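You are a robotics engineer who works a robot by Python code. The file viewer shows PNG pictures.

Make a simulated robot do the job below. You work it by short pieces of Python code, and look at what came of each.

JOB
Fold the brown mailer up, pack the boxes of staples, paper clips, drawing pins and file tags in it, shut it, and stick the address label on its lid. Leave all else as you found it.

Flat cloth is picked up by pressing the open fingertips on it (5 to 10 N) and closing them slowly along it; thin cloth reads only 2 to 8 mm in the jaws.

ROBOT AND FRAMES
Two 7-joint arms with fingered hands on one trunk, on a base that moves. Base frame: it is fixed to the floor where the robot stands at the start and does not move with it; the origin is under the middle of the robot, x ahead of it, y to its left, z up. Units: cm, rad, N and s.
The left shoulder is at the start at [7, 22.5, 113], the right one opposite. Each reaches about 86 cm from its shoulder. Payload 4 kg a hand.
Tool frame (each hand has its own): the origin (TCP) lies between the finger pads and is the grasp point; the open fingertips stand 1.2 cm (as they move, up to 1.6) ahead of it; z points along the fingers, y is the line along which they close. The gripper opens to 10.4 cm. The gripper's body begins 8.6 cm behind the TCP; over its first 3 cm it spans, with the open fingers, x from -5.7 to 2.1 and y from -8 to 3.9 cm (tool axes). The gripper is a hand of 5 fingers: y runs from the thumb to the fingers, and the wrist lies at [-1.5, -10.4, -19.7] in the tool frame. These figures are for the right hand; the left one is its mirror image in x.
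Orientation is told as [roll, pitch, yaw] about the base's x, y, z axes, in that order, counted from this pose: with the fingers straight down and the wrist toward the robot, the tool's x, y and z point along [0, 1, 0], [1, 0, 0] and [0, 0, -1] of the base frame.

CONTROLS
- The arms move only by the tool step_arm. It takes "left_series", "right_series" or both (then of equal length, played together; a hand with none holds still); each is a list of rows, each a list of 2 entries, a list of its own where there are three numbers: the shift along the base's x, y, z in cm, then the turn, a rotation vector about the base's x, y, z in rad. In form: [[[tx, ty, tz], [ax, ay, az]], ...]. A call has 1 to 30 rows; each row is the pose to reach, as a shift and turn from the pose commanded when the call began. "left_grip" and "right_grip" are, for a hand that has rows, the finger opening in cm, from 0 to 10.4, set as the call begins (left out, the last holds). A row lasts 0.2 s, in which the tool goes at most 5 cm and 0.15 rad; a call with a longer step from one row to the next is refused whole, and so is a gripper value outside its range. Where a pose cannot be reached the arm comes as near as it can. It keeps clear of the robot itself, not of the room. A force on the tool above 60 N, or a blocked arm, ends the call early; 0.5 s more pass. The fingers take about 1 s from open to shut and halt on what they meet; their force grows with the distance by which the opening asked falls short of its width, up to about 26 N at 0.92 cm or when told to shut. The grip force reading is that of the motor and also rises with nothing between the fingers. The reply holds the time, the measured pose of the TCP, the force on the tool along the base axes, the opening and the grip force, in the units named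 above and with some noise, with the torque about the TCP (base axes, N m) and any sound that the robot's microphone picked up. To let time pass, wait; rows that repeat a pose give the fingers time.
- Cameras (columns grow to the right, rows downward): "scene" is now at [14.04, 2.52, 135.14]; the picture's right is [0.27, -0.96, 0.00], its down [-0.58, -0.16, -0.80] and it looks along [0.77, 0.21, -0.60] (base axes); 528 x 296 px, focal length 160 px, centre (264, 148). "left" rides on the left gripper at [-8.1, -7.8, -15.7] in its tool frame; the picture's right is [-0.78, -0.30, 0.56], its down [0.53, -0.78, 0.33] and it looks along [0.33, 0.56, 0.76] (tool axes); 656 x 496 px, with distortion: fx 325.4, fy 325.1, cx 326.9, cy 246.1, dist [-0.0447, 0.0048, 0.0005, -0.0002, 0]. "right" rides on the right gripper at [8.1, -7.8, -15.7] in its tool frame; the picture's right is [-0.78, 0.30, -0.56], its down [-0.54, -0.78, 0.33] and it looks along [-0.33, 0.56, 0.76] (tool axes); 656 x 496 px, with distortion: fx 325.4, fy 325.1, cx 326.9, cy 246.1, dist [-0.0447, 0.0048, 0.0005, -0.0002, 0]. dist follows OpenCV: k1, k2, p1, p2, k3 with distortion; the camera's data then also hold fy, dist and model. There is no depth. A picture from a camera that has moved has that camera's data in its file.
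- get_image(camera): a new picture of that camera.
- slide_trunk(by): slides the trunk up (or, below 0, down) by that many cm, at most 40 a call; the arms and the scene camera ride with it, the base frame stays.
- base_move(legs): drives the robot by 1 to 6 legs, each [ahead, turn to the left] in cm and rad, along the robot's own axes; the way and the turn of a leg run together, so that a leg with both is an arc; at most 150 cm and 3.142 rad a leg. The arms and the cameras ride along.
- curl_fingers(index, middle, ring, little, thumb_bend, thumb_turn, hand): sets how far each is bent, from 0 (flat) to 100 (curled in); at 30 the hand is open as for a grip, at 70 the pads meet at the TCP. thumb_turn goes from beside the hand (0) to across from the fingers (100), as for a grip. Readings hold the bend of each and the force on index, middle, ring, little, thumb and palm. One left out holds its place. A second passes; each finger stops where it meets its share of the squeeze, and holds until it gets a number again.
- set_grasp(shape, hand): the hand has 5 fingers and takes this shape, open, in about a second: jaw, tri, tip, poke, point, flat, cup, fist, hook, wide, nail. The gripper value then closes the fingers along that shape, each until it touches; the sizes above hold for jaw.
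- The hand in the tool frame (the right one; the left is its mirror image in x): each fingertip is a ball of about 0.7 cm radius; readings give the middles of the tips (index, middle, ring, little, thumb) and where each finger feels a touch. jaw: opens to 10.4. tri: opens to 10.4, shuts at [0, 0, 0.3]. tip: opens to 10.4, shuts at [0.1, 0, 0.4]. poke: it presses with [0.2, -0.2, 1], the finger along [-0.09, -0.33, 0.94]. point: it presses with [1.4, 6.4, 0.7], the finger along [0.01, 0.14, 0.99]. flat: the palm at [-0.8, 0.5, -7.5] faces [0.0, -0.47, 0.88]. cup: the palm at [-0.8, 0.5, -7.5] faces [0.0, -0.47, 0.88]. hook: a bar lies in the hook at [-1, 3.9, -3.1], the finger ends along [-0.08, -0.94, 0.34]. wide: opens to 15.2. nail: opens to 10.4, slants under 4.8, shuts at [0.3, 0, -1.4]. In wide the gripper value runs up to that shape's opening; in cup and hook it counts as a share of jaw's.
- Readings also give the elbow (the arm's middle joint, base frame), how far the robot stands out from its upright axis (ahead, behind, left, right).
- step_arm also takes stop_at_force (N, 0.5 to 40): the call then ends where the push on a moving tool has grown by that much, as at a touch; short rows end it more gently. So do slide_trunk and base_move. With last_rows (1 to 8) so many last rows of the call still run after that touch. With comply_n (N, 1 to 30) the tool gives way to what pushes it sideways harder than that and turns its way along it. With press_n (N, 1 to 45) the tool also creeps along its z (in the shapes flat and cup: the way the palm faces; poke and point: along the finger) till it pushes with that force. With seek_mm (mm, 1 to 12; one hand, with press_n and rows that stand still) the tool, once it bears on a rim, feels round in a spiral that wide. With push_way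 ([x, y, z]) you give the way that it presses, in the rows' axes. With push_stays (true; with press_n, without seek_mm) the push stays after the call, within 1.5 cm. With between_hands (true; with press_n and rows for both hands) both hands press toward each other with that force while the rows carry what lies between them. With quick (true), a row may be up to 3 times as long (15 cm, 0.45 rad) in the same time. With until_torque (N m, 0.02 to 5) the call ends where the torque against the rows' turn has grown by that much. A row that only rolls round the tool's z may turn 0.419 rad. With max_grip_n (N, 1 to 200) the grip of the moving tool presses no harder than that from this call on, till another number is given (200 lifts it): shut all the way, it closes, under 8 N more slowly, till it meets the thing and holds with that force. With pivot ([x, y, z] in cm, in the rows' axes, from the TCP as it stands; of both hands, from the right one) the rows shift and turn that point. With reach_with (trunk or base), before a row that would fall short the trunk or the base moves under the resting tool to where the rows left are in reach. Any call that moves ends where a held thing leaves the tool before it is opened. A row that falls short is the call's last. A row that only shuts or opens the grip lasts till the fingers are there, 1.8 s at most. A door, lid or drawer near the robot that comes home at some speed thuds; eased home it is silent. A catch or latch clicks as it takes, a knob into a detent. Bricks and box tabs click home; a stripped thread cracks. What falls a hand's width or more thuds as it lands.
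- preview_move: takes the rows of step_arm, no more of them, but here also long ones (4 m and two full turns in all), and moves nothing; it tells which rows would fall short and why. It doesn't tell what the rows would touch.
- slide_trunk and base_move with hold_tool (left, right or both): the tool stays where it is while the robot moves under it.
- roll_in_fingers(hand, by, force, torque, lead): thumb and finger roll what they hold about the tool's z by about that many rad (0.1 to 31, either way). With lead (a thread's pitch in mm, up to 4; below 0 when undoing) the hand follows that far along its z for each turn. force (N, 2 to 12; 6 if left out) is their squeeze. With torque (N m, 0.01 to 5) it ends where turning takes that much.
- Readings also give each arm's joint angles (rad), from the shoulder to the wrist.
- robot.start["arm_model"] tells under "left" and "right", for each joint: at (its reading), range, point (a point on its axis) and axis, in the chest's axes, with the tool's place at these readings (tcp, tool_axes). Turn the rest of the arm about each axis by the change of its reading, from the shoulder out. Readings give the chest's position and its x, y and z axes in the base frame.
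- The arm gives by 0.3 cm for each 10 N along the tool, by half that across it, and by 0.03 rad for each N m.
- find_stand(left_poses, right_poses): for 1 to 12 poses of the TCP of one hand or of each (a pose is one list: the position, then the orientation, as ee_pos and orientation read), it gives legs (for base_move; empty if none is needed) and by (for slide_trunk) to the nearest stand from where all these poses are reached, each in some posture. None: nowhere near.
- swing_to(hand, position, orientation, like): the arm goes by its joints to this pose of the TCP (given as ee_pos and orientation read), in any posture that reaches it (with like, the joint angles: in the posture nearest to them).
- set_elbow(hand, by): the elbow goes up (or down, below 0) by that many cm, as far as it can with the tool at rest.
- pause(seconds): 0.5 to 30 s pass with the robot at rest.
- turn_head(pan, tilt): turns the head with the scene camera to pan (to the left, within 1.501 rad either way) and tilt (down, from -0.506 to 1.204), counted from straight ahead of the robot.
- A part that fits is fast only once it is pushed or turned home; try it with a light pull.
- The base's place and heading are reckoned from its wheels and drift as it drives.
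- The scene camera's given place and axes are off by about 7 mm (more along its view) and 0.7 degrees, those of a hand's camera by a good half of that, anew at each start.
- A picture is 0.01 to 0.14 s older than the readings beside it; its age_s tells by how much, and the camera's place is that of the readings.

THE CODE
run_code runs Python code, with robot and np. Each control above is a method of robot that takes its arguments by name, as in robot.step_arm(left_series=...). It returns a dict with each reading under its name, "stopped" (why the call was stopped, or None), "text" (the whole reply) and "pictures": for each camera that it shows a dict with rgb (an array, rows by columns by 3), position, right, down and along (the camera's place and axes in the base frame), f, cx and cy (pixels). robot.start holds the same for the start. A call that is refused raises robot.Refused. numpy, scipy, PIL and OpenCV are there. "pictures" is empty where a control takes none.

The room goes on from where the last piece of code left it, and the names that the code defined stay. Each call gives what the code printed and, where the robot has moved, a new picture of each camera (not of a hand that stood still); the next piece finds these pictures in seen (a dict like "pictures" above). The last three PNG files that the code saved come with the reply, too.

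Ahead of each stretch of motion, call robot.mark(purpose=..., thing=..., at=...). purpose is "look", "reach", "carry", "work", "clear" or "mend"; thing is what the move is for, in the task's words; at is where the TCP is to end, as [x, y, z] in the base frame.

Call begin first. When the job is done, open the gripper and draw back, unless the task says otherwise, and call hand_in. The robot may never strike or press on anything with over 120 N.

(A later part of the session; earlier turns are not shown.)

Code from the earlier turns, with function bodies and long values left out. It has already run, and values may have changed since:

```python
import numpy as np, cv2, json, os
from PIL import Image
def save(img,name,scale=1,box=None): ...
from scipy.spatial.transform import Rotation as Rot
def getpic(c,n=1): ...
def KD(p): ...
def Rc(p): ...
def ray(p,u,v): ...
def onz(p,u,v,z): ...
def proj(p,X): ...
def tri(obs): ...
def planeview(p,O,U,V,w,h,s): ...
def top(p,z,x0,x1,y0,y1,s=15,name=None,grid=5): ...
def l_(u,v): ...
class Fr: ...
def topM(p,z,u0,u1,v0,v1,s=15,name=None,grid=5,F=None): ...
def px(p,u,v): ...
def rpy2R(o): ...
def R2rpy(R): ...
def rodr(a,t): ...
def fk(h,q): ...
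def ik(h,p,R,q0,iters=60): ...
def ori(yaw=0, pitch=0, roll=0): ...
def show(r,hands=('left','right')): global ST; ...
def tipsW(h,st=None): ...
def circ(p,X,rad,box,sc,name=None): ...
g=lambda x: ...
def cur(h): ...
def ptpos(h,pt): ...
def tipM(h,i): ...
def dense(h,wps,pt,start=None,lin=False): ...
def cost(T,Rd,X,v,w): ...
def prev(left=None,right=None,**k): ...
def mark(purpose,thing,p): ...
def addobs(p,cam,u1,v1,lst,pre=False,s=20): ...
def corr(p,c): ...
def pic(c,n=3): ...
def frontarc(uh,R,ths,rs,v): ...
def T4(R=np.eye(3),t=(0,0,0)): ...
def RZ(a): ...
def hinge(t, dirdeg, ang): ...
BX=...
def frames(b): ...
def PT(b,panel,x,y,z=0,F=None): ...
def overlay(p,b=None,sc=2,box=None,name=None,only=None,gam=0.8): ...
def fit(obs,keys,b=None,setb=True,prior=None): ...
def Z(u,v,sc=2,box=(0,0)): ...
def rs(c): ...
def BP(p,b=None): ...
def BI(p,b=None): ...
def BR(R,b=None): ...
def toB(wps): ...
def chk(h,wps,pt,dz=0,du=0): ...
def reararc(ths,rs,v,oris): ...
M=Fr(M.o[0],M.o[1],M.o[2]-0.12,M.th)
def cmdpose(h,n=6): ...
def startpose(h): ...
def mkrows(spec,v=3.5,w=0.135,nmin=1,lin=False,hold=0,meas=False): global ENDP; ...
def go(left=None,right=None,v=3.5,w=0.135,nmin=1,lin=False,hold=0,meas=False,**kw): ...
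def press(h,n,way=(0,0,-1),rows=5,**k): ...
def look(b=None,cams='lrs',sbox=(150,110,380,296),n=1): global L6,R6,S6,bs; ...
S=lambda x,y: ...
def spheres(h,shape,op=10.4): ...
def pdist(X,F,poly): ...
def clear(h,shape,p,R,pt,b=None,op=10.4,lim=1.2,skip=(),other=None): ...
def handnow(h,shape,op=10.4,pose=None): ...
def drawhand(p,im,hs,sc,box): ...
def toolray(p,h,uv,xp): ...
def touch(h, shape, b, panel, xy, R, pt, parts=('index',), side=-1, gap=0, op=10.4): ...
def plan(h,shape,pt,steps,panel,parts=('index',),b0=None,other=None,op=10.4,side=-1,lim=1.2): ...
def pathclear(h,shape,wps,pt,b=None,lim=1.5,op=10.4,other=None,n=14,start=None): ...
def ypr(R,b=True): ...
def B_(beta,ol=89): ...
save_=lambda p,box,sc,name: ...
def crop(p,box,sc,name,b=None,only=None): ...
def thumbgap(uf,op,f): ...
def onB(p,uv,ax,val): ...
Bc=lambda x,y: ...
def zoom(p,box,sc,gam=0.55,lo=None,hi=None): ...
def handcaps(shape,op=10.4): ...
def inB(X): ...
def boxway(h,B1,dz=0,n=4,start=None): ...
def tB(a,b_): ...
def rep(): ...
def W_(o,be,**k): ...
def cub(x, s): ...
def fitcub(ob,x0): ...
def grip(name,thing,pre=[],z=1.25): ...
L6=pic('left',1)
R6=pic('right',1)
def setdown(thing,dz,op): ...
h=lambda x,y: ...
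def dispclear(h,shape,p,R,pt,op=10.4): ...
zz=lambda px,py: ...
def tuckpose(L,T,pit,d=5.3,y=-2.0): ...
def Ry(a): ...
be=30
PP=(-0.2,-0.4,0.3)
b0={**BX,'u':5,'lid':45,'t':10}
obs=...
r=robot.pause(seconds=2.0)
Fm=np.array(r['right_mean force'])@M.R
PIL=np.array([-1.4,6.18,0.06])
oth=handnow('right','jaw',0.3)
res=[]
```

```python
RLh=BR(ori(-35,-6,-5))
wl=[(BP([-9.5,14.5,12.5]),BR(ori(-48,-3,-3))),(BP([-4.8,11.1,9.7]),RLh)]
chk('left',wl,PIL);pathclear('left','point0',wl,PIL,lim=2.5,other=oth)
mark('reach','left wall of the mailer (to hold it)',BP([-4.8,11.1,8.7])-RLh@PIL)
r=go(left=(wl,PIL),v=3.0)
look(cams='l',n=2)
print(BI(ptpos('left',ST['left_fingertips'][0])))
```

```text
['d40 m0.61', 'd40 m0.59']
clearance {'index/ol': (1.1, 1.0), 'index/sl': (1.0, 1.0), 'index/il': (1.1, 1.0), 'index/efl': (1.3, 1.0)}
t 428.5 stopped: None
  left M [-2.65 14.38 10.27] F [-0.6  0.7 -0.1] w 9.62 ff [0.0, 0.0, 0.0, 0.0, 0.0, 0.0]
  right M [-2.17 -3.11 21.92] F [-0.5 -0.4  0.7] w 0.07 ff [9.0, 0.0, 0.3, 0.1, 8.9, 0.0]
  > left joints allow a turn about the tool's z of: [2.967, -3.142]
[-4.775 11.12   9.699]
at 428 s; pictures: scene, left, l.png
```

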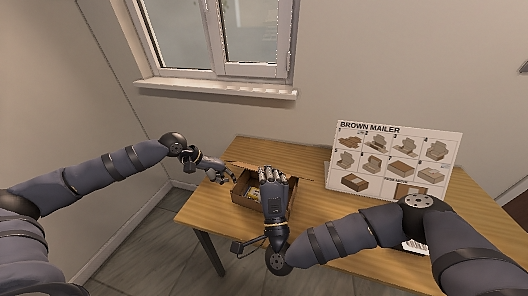

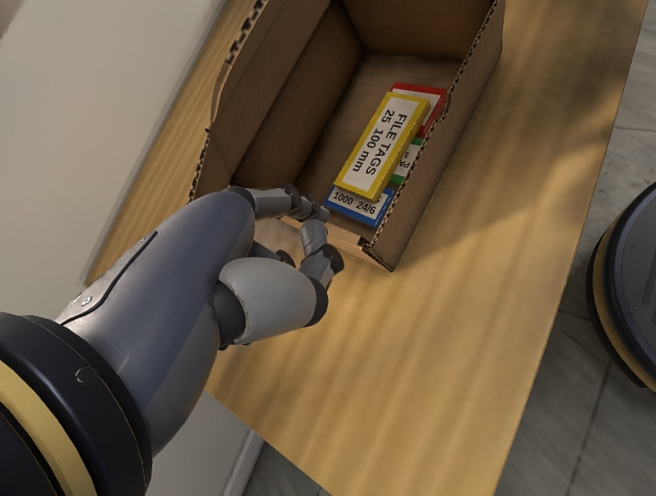

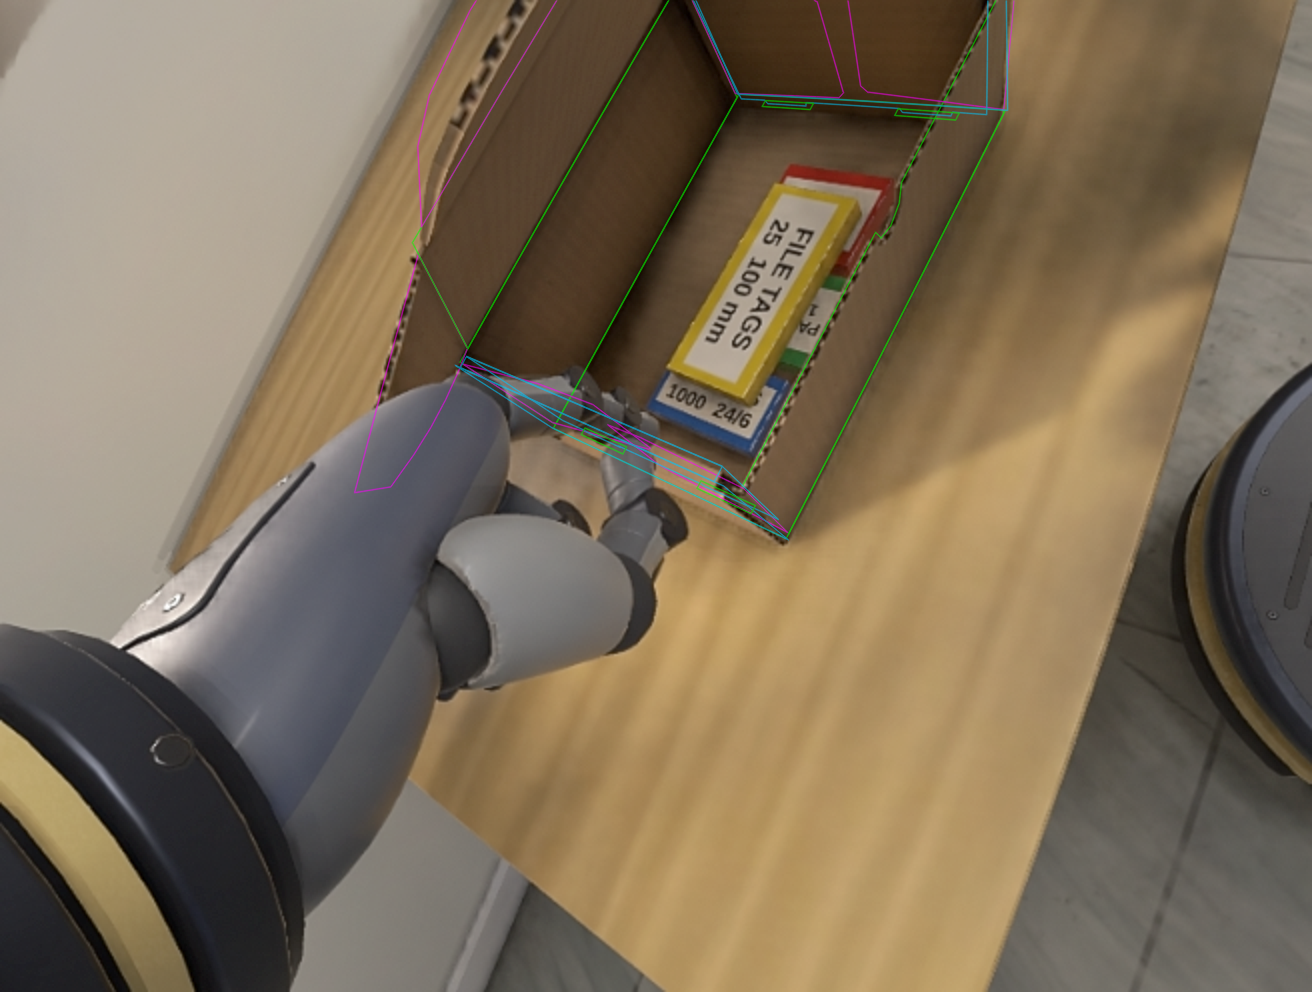

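```python
bx=(270,160,420,290)
Image.fromarray(np.hstack([zoom(L6,bx,6,0.8),overlay(L6,BX,sc=6,box=bx,only=['sl','ol','f'])])).save('z.png')
for n,q,z in [('staples front-left',(751,455),1.35),('staples rear-left',(648,408),1.35),('pins front-right',(893,179),1.35),('tags rl',(668,372),2.25),('tags fl',(745,400),2.25),('tags fr',(860,197),2.25),('tags rr',(773,184),2.25)]:
    print(n,onB(L6,Z(*q),2,z).round(1))
overlay(R6,BX,name='r.png');0
```

```text
staples front-left [-4.9  8.8  1.4]
staples rear-left [1.5 8.6 1.4]
pins front-right [-4.7 -6.   1.4]
tags rl [0.8 6.8 2.3]
tags fl [-3.8  6.8  2.2]
tags fr [-4.1 -4.1  2.2]
tags rr [ 0.6 -4.2  2.2]
at 428 s; pictures: z.png, r.png
```

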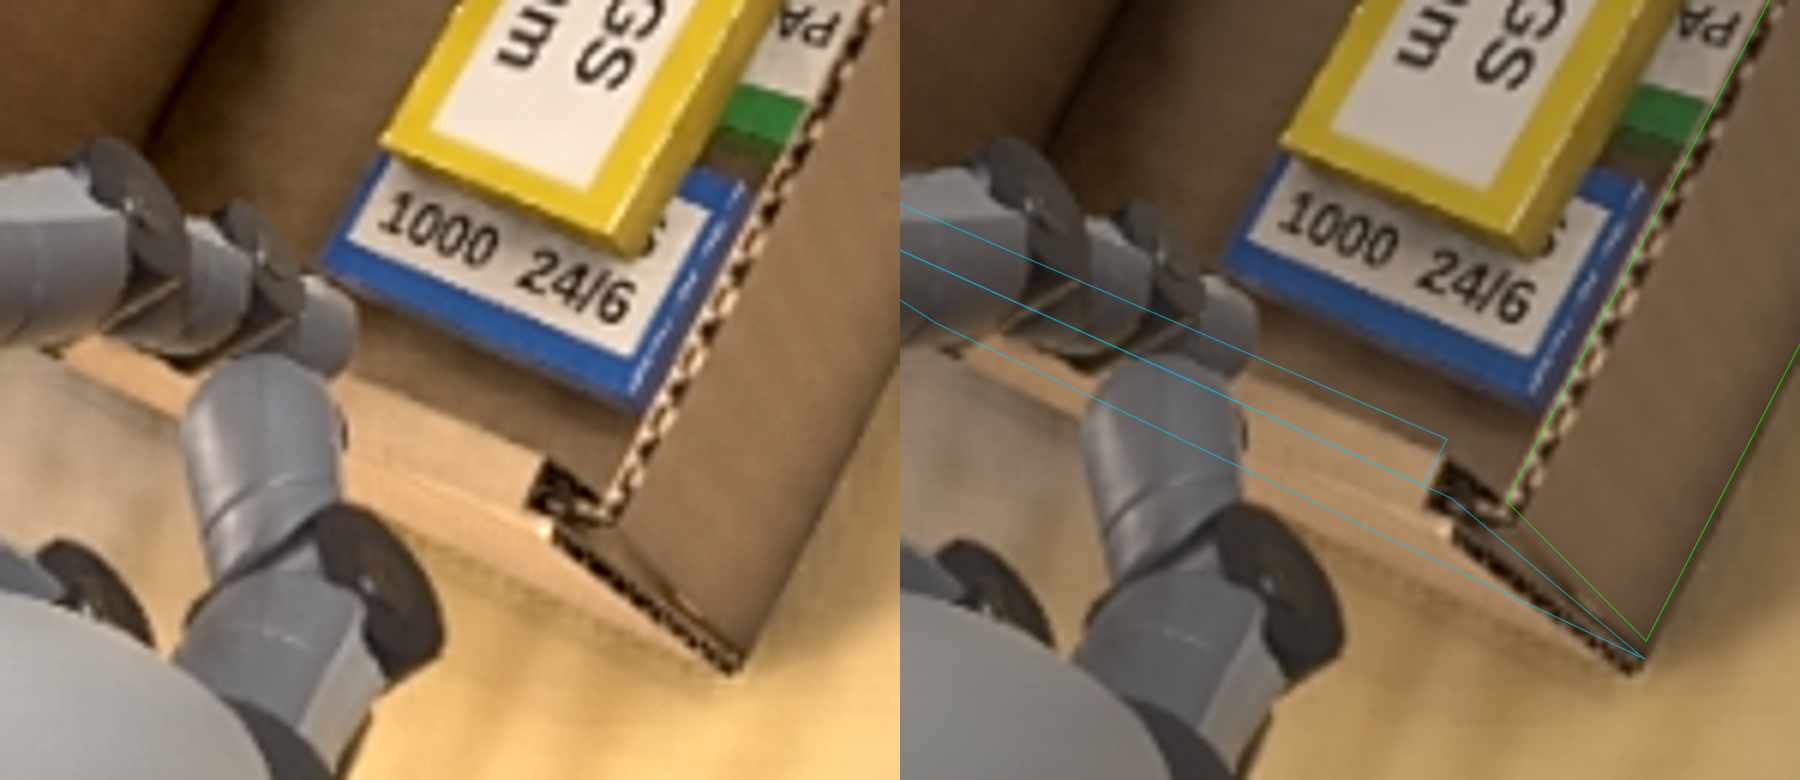

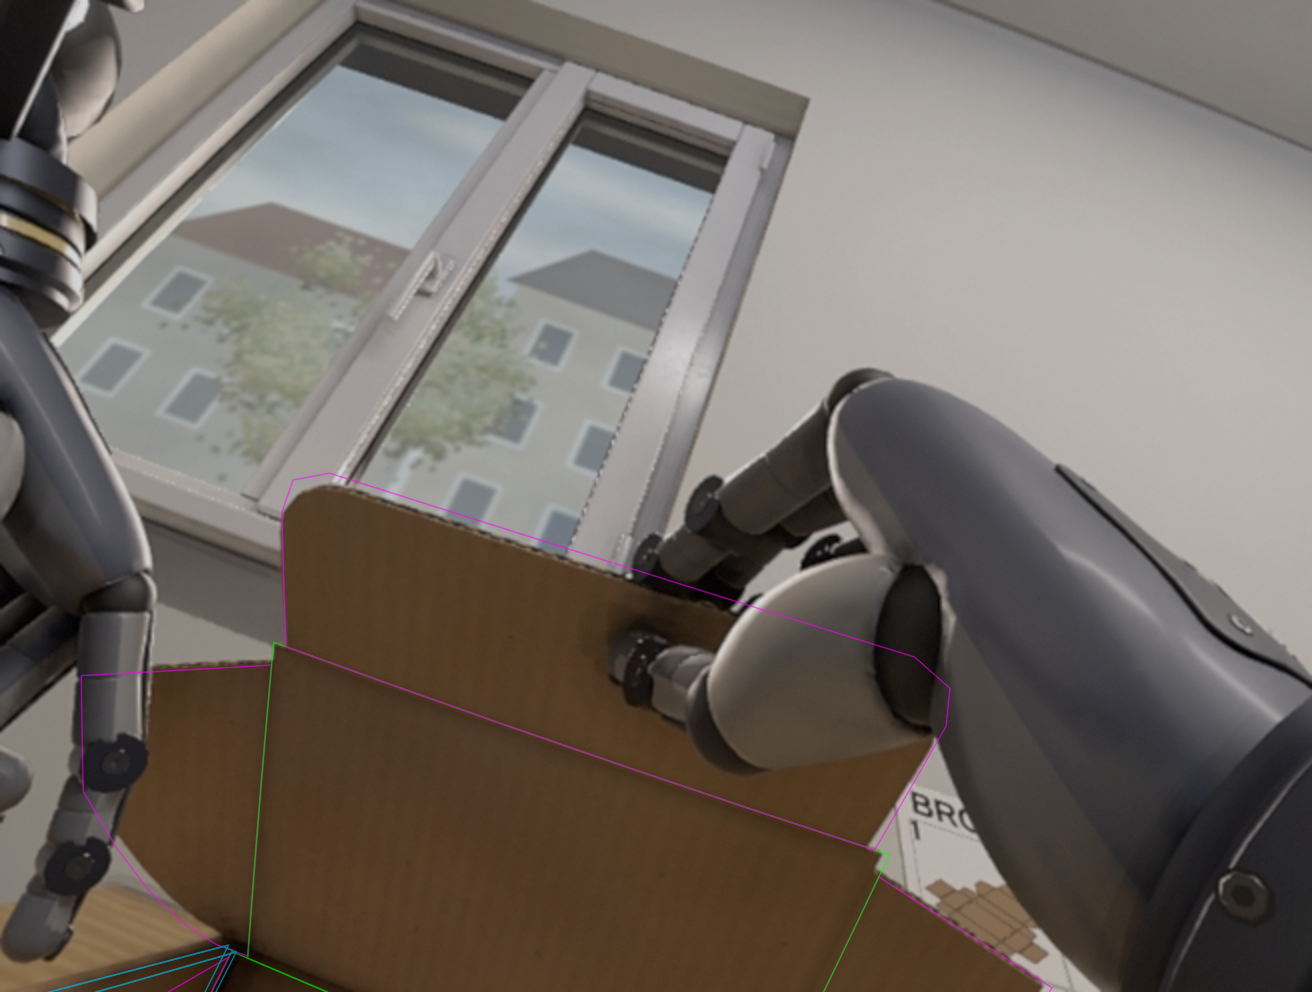

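```python
for q in [(540,457),(522,507),(350,372),(340,425)]: print(onB(L6,Z(*q,6,bx),2,7.98).round(2))
print((proj(L6,M.w(ptpos('left',ST['left_fingertips'][0])))[0]+0.5-bx[:2])*6)
print(onB(L6,Z(300,328,6,bx),2,9.7).round(2))
```

```text
[-7.44 11.09  7.98]
[-7.53 11.69  7.98]
[-4.57 11.07  7.98]
[-4.81 11.71  7.98]
[293.666 328.501]
[-4.86 11.09  9.7 ]
at 428 s; pictures: none, as the robot has not moved
```

```python
mark('work','left wall of the mailer (hold it down)',BP([-4.8,11.3,8.6])-RLh@PIL)
r=go(left=([(BP([-4.8,11.3,9.1]),RLh),(BP([-4.8,11.3,8.4]),RLh)],PIL),v=0.5,stop_at_force=3)
r=press('left',12,rows=4)
print(BI(ptpos('left',ST['left_fingertips'][0])),ST.get('left_touch'))
look(cams='l',n=1)
```

```text
t 429.9 stopped: stopped in row 4 (left hand): the force on the tool changed by as much as was asked; the commanded pose now lies on the row's line, as far along as the tool got
  left M [-2.49 14.59  9.25] F [-0.3  0.  -0.2] w 9.62 ff [0.8, 0.0, 0.1, 0.1, 0.0, 0.0]
  right M [-2.18 -3.11 21.91] F [-0.5 -0.2  0.2] w 0.08 ff [8.7, 0.0, 0.3, 0.0, 8.8, 0.0]
  > left joints allow a turn about the tool's z of: [2.967, -2.967]
  > stopped in row 4 (left hand): the force on the tool changed by as much as was asked; the commanded pose now lies on the row's line, as far along as the tool got
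t 431.1 stopped: None
  left M [-2.41 14.56  9.05] F [-3.9  1.9 10.7] w 0.0 ff [10.7, 0.0, 0.0, 0.0, 0.0, 0.1]
  right M [-2.3 -3.1 22. ] F [ 0.2 -1.4 -0.2] w 0.02 ff [8.4, 0.0, 0.5, 0.0, 9.0, 0.1]
  > left joints allow a turn about the tool's z of: [2.967, -3.142]
[-4.56  11.313  8.61 ] [[-1.22, 6.77, 0.46], None, None, None, None]
at 431 s; pictures: scene, left, l.png
```

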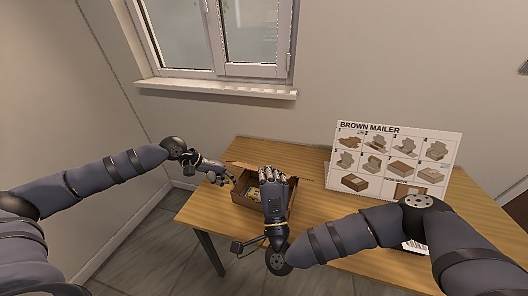

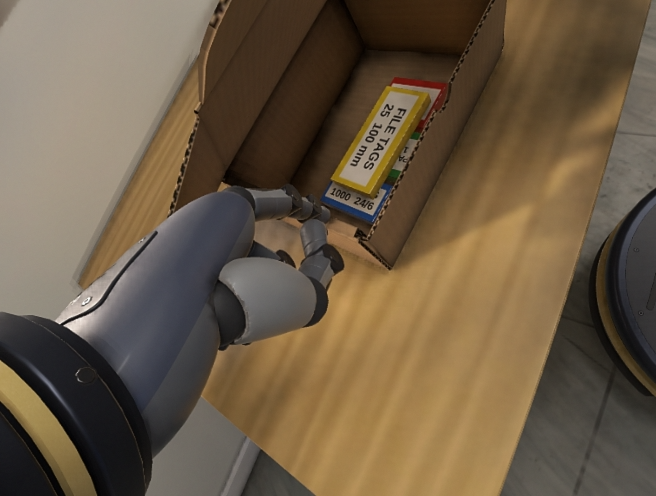

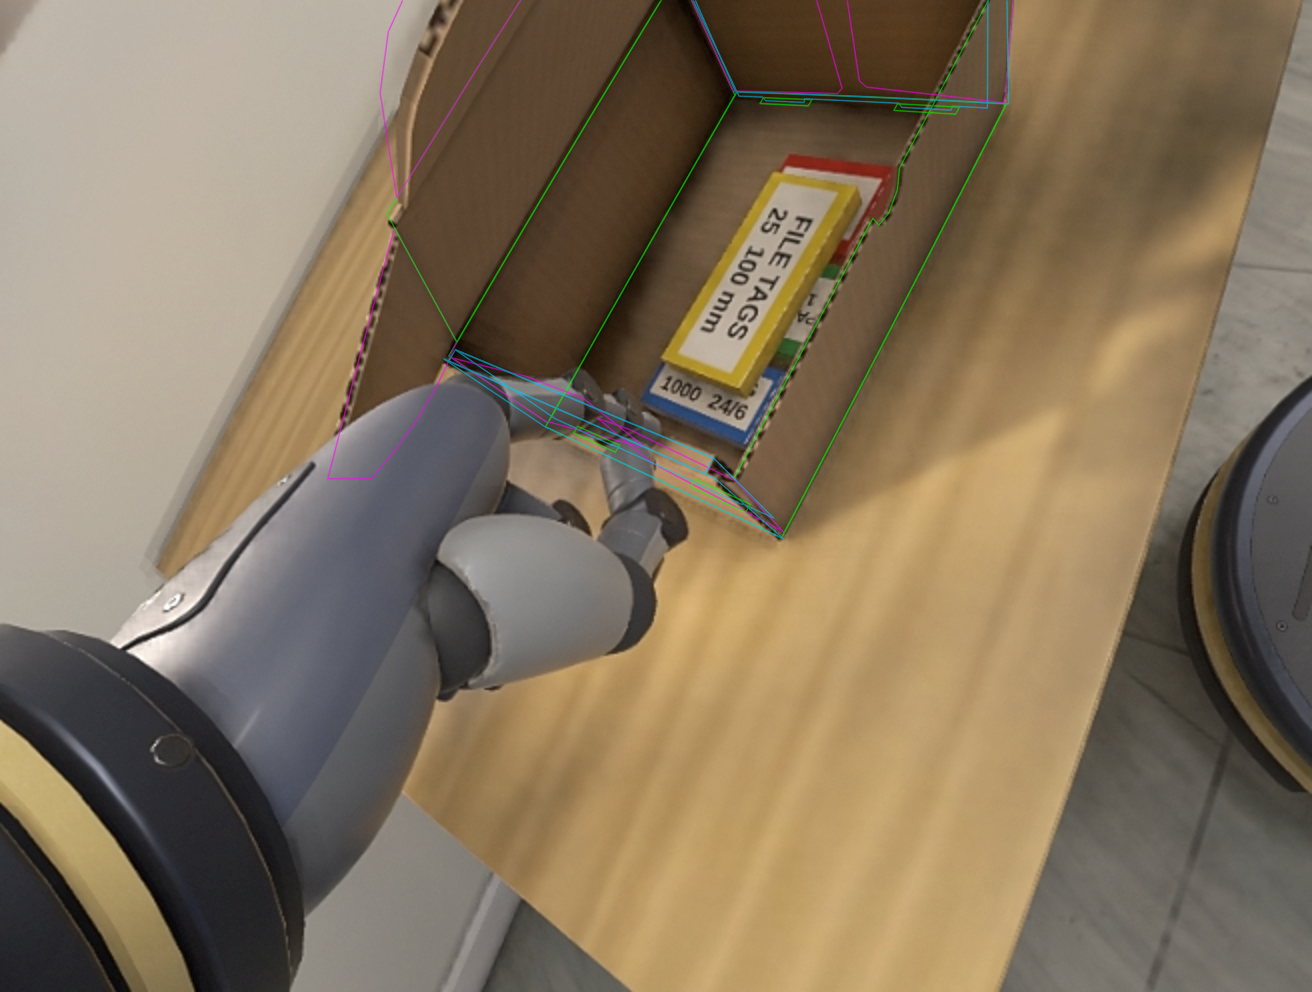

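```python
BX['u']+=0.15;BX['v']+=0.1;BX['t']=11
p0=ptpos('right',PP);q=np.linalg.inv(frames(BX)['t'])@np.r_[p0,1];print(q.round(2))
qd,qy=q[0],q[1]
def tp(L,T,pit): 
    b={**BX,'lid':L,'t':T};return PT(b,'t',qd,qy,q[2]),BR(ori(0,pit,0))@Ry(be)
steps=[(37,27,86),(27,48,86),(16,76,86),(9,106,86)]
W=[tp(*s) for s in steps];print(BI(p0).round(1),[BI(w[0]).round(1) for w in W])
chk('right',W,PP)
for s,w in zip(steps,W): print(clear('right','jaw',w[0],w[1],PP,{**BX,'lid':s[0],'t':s[1]},op=0.3,lim=3,other=handnow('left','point0')))
mark('mend','front flap of the mailer lid',W[-1][0])
r=go(right=(W[:2],PP),v=0.7,meas=True,max_grip_n=14,right_grip=0)
print(ST['right_fingertips'],ST.get('right_touch'),np.array(r['right_wrist_torque'])@M.R)
look({**BX,'lid':27,'t':48},cams='lr')
```

```text
[ 5.01 -1.69 -0.02  1.  ]
[-6.6 -1.7 21.6] [array([-5.6, -1.7, 22.1]), array([-3.7, -1.7, 22.6]), array([-1.2, -1.7, 22.1]), array([ 1. , -1.7, 20.5])]
['d42 m0.61', 'd43 m0.61', 'd44 m0.61', 'd46 m0.60']
{'ttip/t': -0.3, 'ftip/t': 0.2, 'fing/t': 1.7, 'palm/t': 2.8}
{'ttip/t': -0.3, 'ftip/t': 0.4, 'fing/t': 2.0, 'palm/t': 2.8, 'thumb/t': 2.8}
{'ttip/t': -0.4, 'ftip/t': 0.3, 'thumb/t': 2.3, 'fing/t': 2.4, 'palm/t': 2.9}
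{'ttip/t': -0.5, 'ftip/t': -0.1, 'thumb/t': 1.9, 'ftip/lid': 2.7}
t 432.8 stopped: None
  left M [-2.2  14.7   8.78] F [ 1.5  1.2 11. ] w 0.0 ff [11.6, 0.1, 0.0, 0.0, 0.0, 0.0]
  right M [ 0.32 -3.43 23.22] F [-4.1 -2.7  3.4] w 0.09 ff [14.1, 2.0, 1.5, 0.8, 16.6, 0.1]
  > right joints allow a turn about the tool's z of: [1.745, -2.443]
[[0.54, 0.51, 0.42], [-1.16, 0.2, 0.22], [-2.75, -0.09, 0.02], [-4.31, 0.3, -1.32], [0.02, -1.05, 0.17]] [[0.62, 0.74, -0.84], [-1.04, -0.26, 0.02], [-2.55, -0.61, -0.2], [-4.66, 0.85, -3.71], [0.0, -0.58, 0.52]] [-0.083  0.234  0.06 ]
at 433 s; pictures: scene, right, l.png, r.png
```

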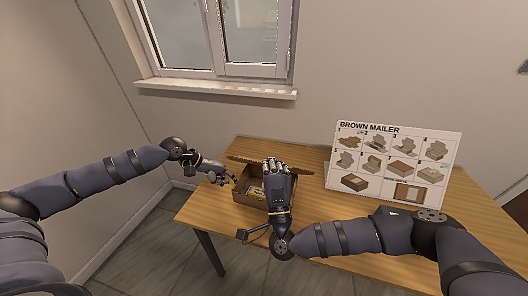

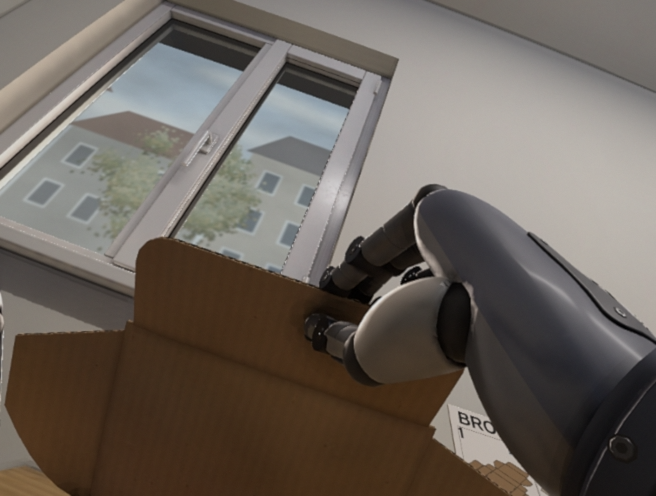

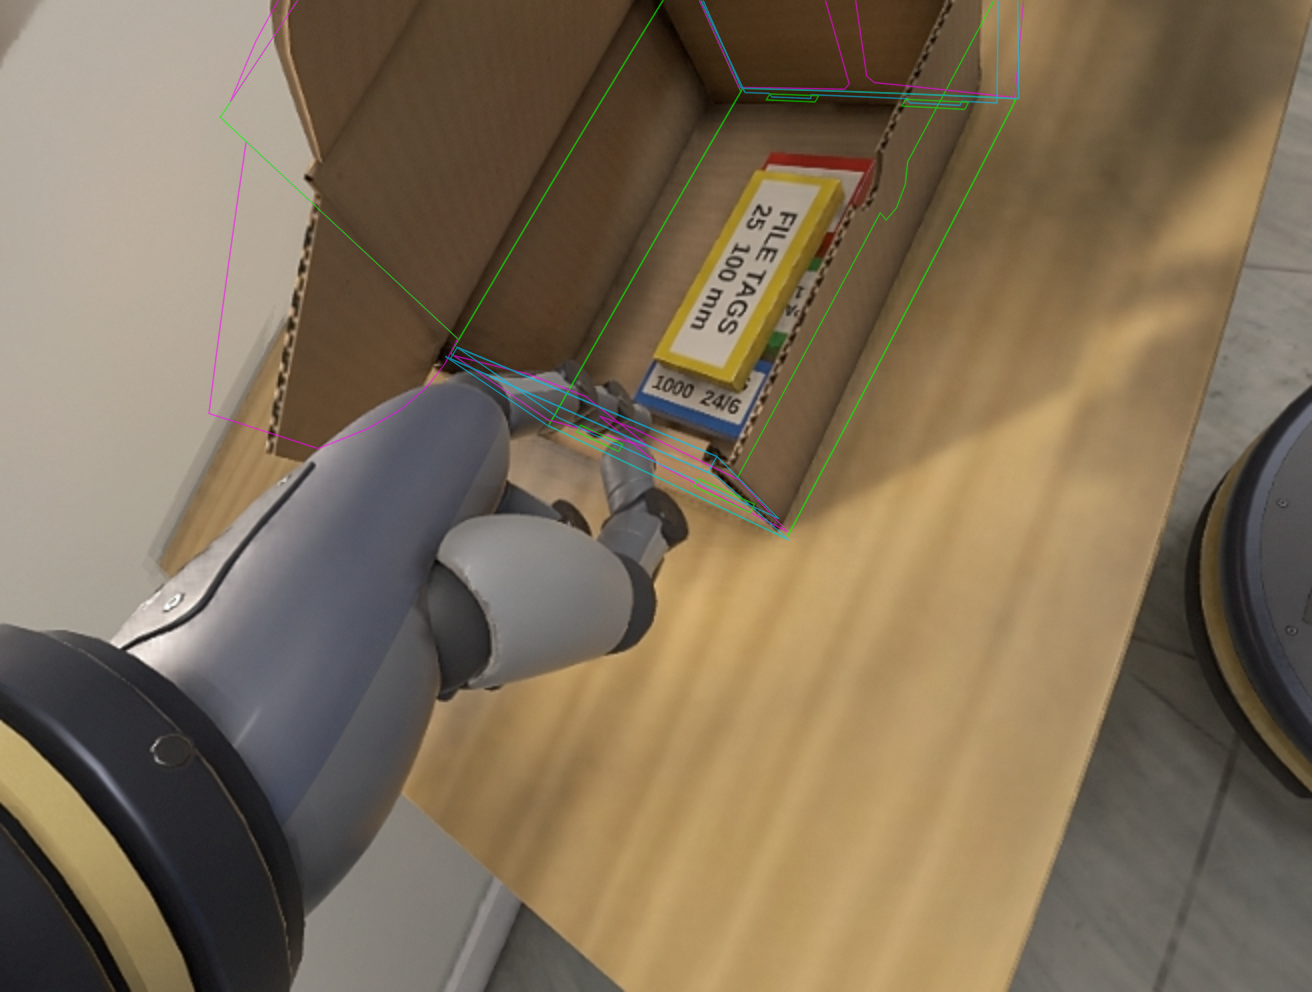

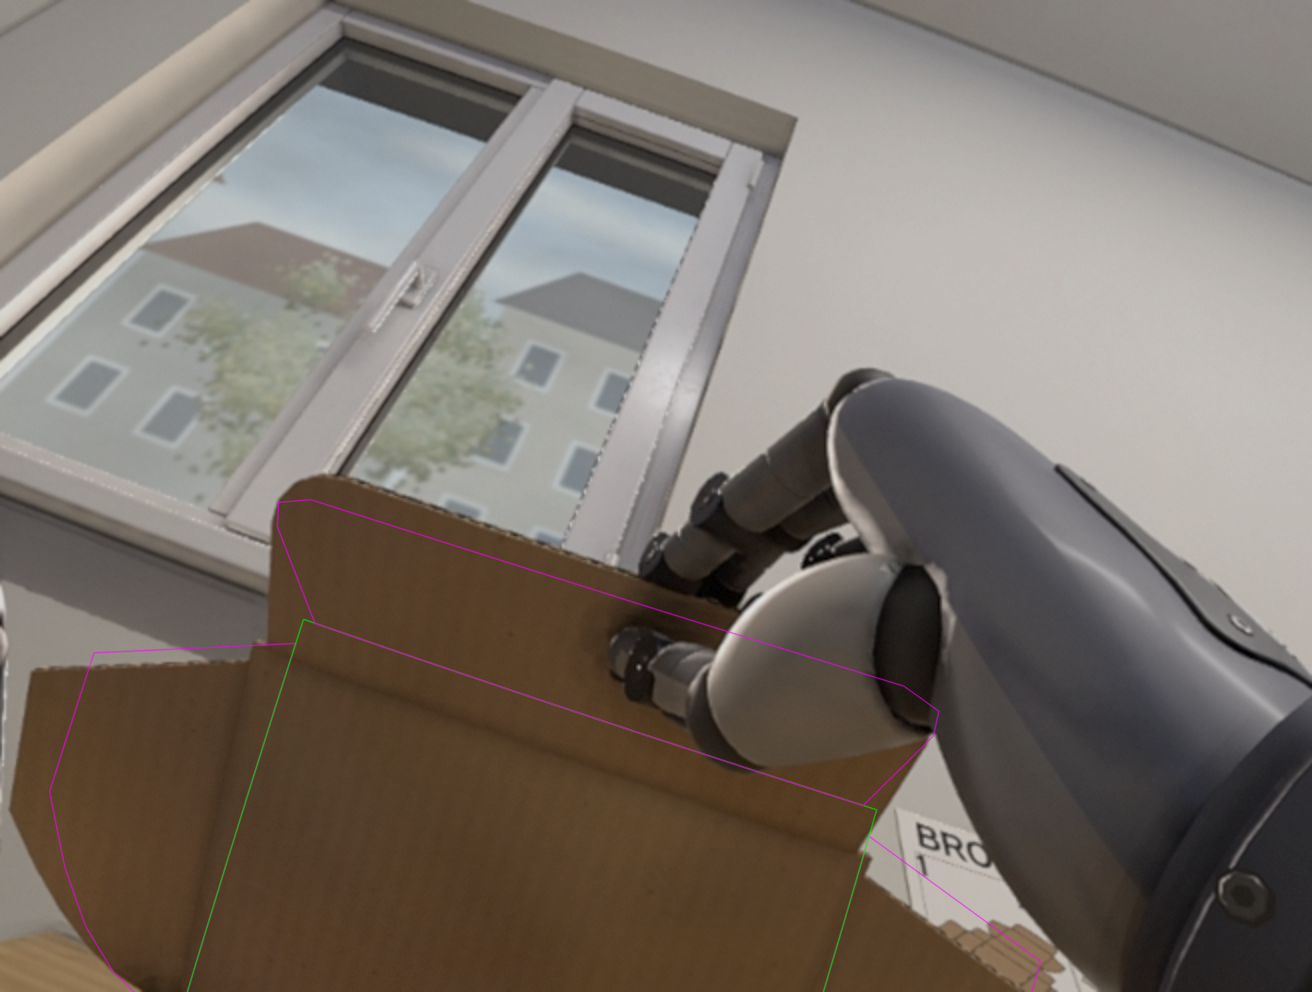

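```python
b0={**BX,'lid':35,'t':20,'yaw':-1}
obs=[(L6,'base',(-7.65,11.45),Z(781,533)),(L6,'base',(-7.65,-11.45),Z(979,88)),(L6,'base',(7.55,-10.75),Z(709,100)),(L6,'f',(7.65,-11.2),Z(730,462)),(L6,'lid',(15,10.46),Z(309,179)),(L6,'dl',(6.7,-11.73),Z(272,455)),(L6,'r',(7.65,11.2),Z(441,358)),
 (R6,'dl',(6.7,-11.73),Z(31,670)),(R6,'dl',(6.7,-6.6),Z(10,808)),(R6,'lid',(15,10.46),Z(255,643)),(R6,'lid',(15,-10.46),Z(870,857)),
 (R6,'t',((7,-8.4),(7,8.4)),Z(450,509)),(R6,'t',((7,-8.4),(7,8.4)),Z(600,559)),(R6,'t',((0,10),(5.2,10)),Z(270,560))]
b=fit(obs,['u','v','yaw','lid','t','dl','f','tp','tr'],b0)
overlay(L6,name='l.png');overlay(R6,name='r.png')
r=robot.pause(seconds=1.0);show(r)
for hh in('left','right'): print(BR(np.eye(3)).T@(np.array(r[hh+'_mean force'])@M.R), np.array(r[hh+'_wrist_torque'])@M.R)
```

```text
{'u': 5.88, 'v': -2.17, 'yaw': -2.79, 'lid': 38.16, 't': 14.73, 'dl': 7.28, 'f': 84.99, 'tp': 0.41, 'tr': -0.26} res [3.  0.7 2.4 0.5 2.6 0.8 2.6 2.3 0.7 2.2 1.2 0.3 0.3 1. ]
t 433.8 stopped: None
  left M [-2.15 14.55  8.71] F [ 3.5 -0.4 11.2] w 0.0 ff [11.3, 0.0, 0.1, 0.1, 0.1, 0.0]
  right M [ 0.33 -3.44 23.23] F [-4.  -1.7  3.9] w 0.16 ff [13.7, 1.9, 1.6, 0.6, 16.1, 0.0]
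[ 2.218  0.79  11.41 ] [-0.629 -0.565  0.21 ]
[-3.507 -1.7    2.92 ] [-0.095  0.26   0.03 ]
at 434 s; pictures: scene, l.png, r.png
```

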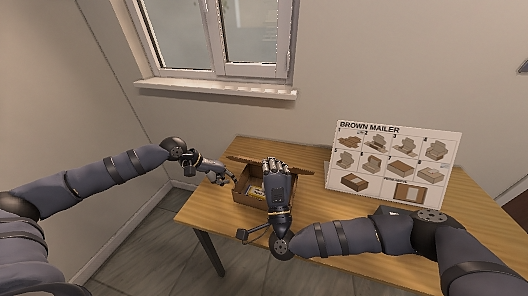

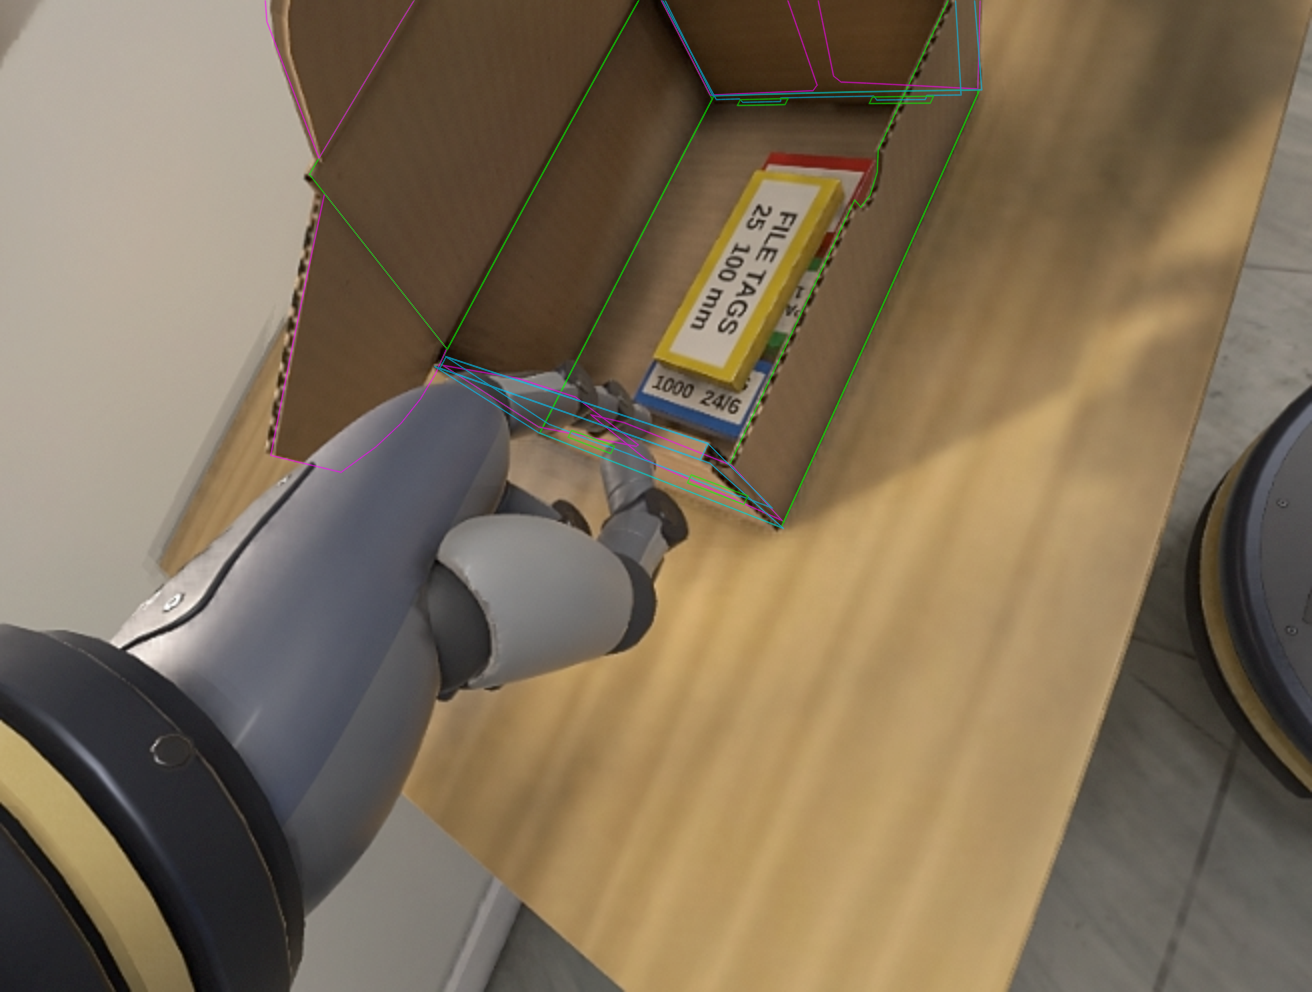

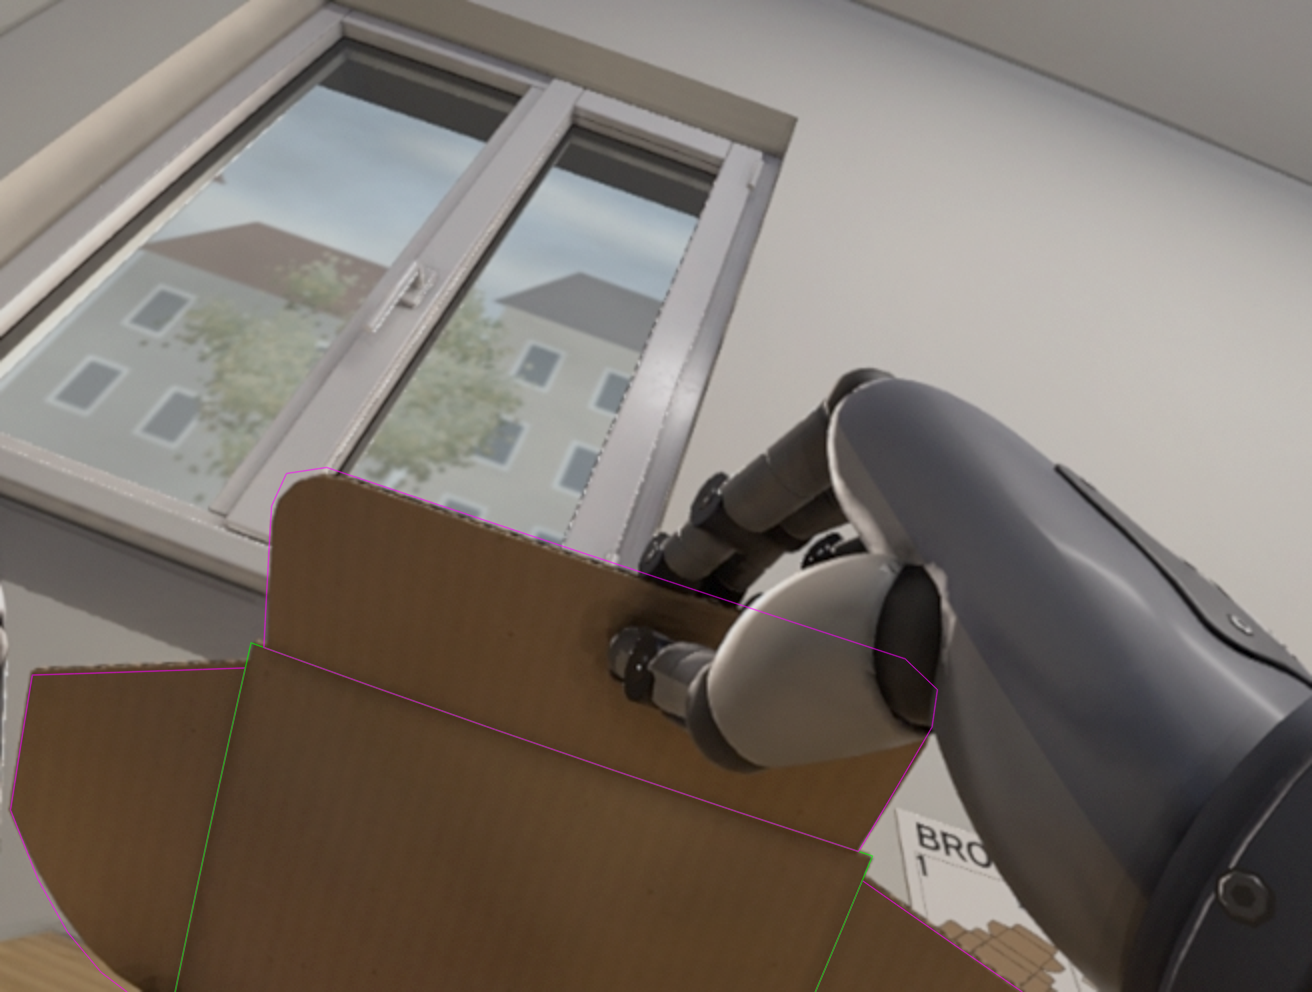

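```python
BX['tp']=0;BX['tr']=0
print(ST['left_bend'],ST['left_fingertips'],ST['left_touch'],BI(ptpos('left',ST['left_fingertips'][0])))
oth=handnow('right','jaw',0.3)
pl=ptpos('left',ST['left_fingertips'][0])
for pit in (-6,-14,-20):
    print(pit,clear('left','point0',pl,BR(ori(-38,pit,-5)),PIL,{**BX,'lid':43},lim=3.5,other=oth,skip=('sl','il','ol','efl')))
p0=ptpos('right',PP);q=np.linalg.inv(frames(BX)['t'])@np.r_[p0,1];print(q.round(2),ypr(cur('right')[1]))
```

```text
[27.0, 100.0, 100.0, 100.0, 99.0, 87.0] [[-1.45, 6.52, -0.07], [0.99, -0.73, -5.74], [2.5, -1.01, -6.22], [3.7, -1.08, -6.73], [-1.86, 3.06, -2.69]] [[-1.23, 7.1, 0.44], None, None, None, None] [-4.603 11.155  8.425]
-6 {'palm/dl': 2.1, 'fist/dl': 2.2, 'index/f': 3.1, 'thumb/f': 3.4, 'index/dl': 3.5}
-14 {'palm/dl': 1.3, 'fist/dl': 1.3, 'index/dl': 2.6, 'palm/lid': 2.8, 'palm/t': 2.8, 'index/f': 3.1, 'index/lid': 3.1, 'index/t': 3.1}
-20 {'palm/dl': 0.5, 'fist/dl': 0.5, 'palm/lid': 1.8, 'index/dl': 1.9, 'palm/t': 1.9, 'index/lid': 2.2, 'index/t': 2.3, 'fist/lid': 2.9, 'index/f': 3.1, 'fist/t': 3.3}
[ 4.93 -1.57 -0.16  1.  ] [-7.4 86.1 34.3]
at 434 s; pictures: none, as the robot has not moved
```

```python
qd,qy,qz=q[:3];Rh0=cur('right')[1]
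def Rb(a,R): 
    B=BR(np.eye(3));return B@Rot.from_euler('y',-a,degrees=True).as_matrix()@B.T@R
def tp(L,T,dp): return PT({**BX,'lid':L,'t':T},'t',qd,qy,qz),Rb(dp,Rh0)
steps=[(38.5,24,5),(39,36,10)]
W=[tp(*s) for s in steps];print(BI(p0).round(1),[BI(w[0]).round(1) for w in W])
chk('right',W,PP)
print(clear('right','jaw',W[-1][0],W[-1][1],PP,{**BX,'lid':39,'t':36},op=0.3,lim=3,other=handnow('left','point0')))
r=go(right=(W,PP),v=0.45,meas=True,max_grip_n=30,right_grip=0,hold=2)
print(ST['right_fingertips'],ST.get('right_touch'),np.array(r['right_wrist_torque'])@M.R,np.array(ST['right_mean force'])@M.R)
look({**BX,'lid':39,'t':36},cams='lr')
```

```text
[-5.2 -1.6 22.8] [array([-5.7, -1.6, 22.1]), array([-6.2, -1.6, 21. ])]
['d44 m0.62', 'd45 m0.61']
{'ttip/t': -0.5, 'ftip/t': 0.4, 'fing/t': 1.9, 'palm/t': 3.0}
t 435.5 stopped: None
  left M [-2.09 14.48  8.88] F [ 5.7 -0.3 12.6] w 0.0 ff [11.8, 0.0, 0.0, 0.0, 0.0, 0.0]
  right M [-0.58 -3.4  21.26] F [-4.  -1.1  3. ] w 0.0 ff [18.1, 4.9, 3.8, 2.2, 25.5, 0.1]
  > right joints allow a turn about the tool's z of: [1.745, -2.443]
[[0.51, 0.2, 0.41], [-1.01, 0.17, 0.19], [-2.75, -0.09, 0.02], [-4.36, 0.19, -1.21], [0.09, -0.92, 0.13]] [[0.77, 0.22, -0.27], [-0.86, -0.27, 0.03], [-2.57, -0.54, -0.21], [-4.21, -0.27, -1.42], [-0.03, -0.54, 0.36]] [-0.145  0.183  0.14 ] [-4.039 -1.368  3.02 ]
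at 436 s; pictures: scene, right, l.png, r.png
```

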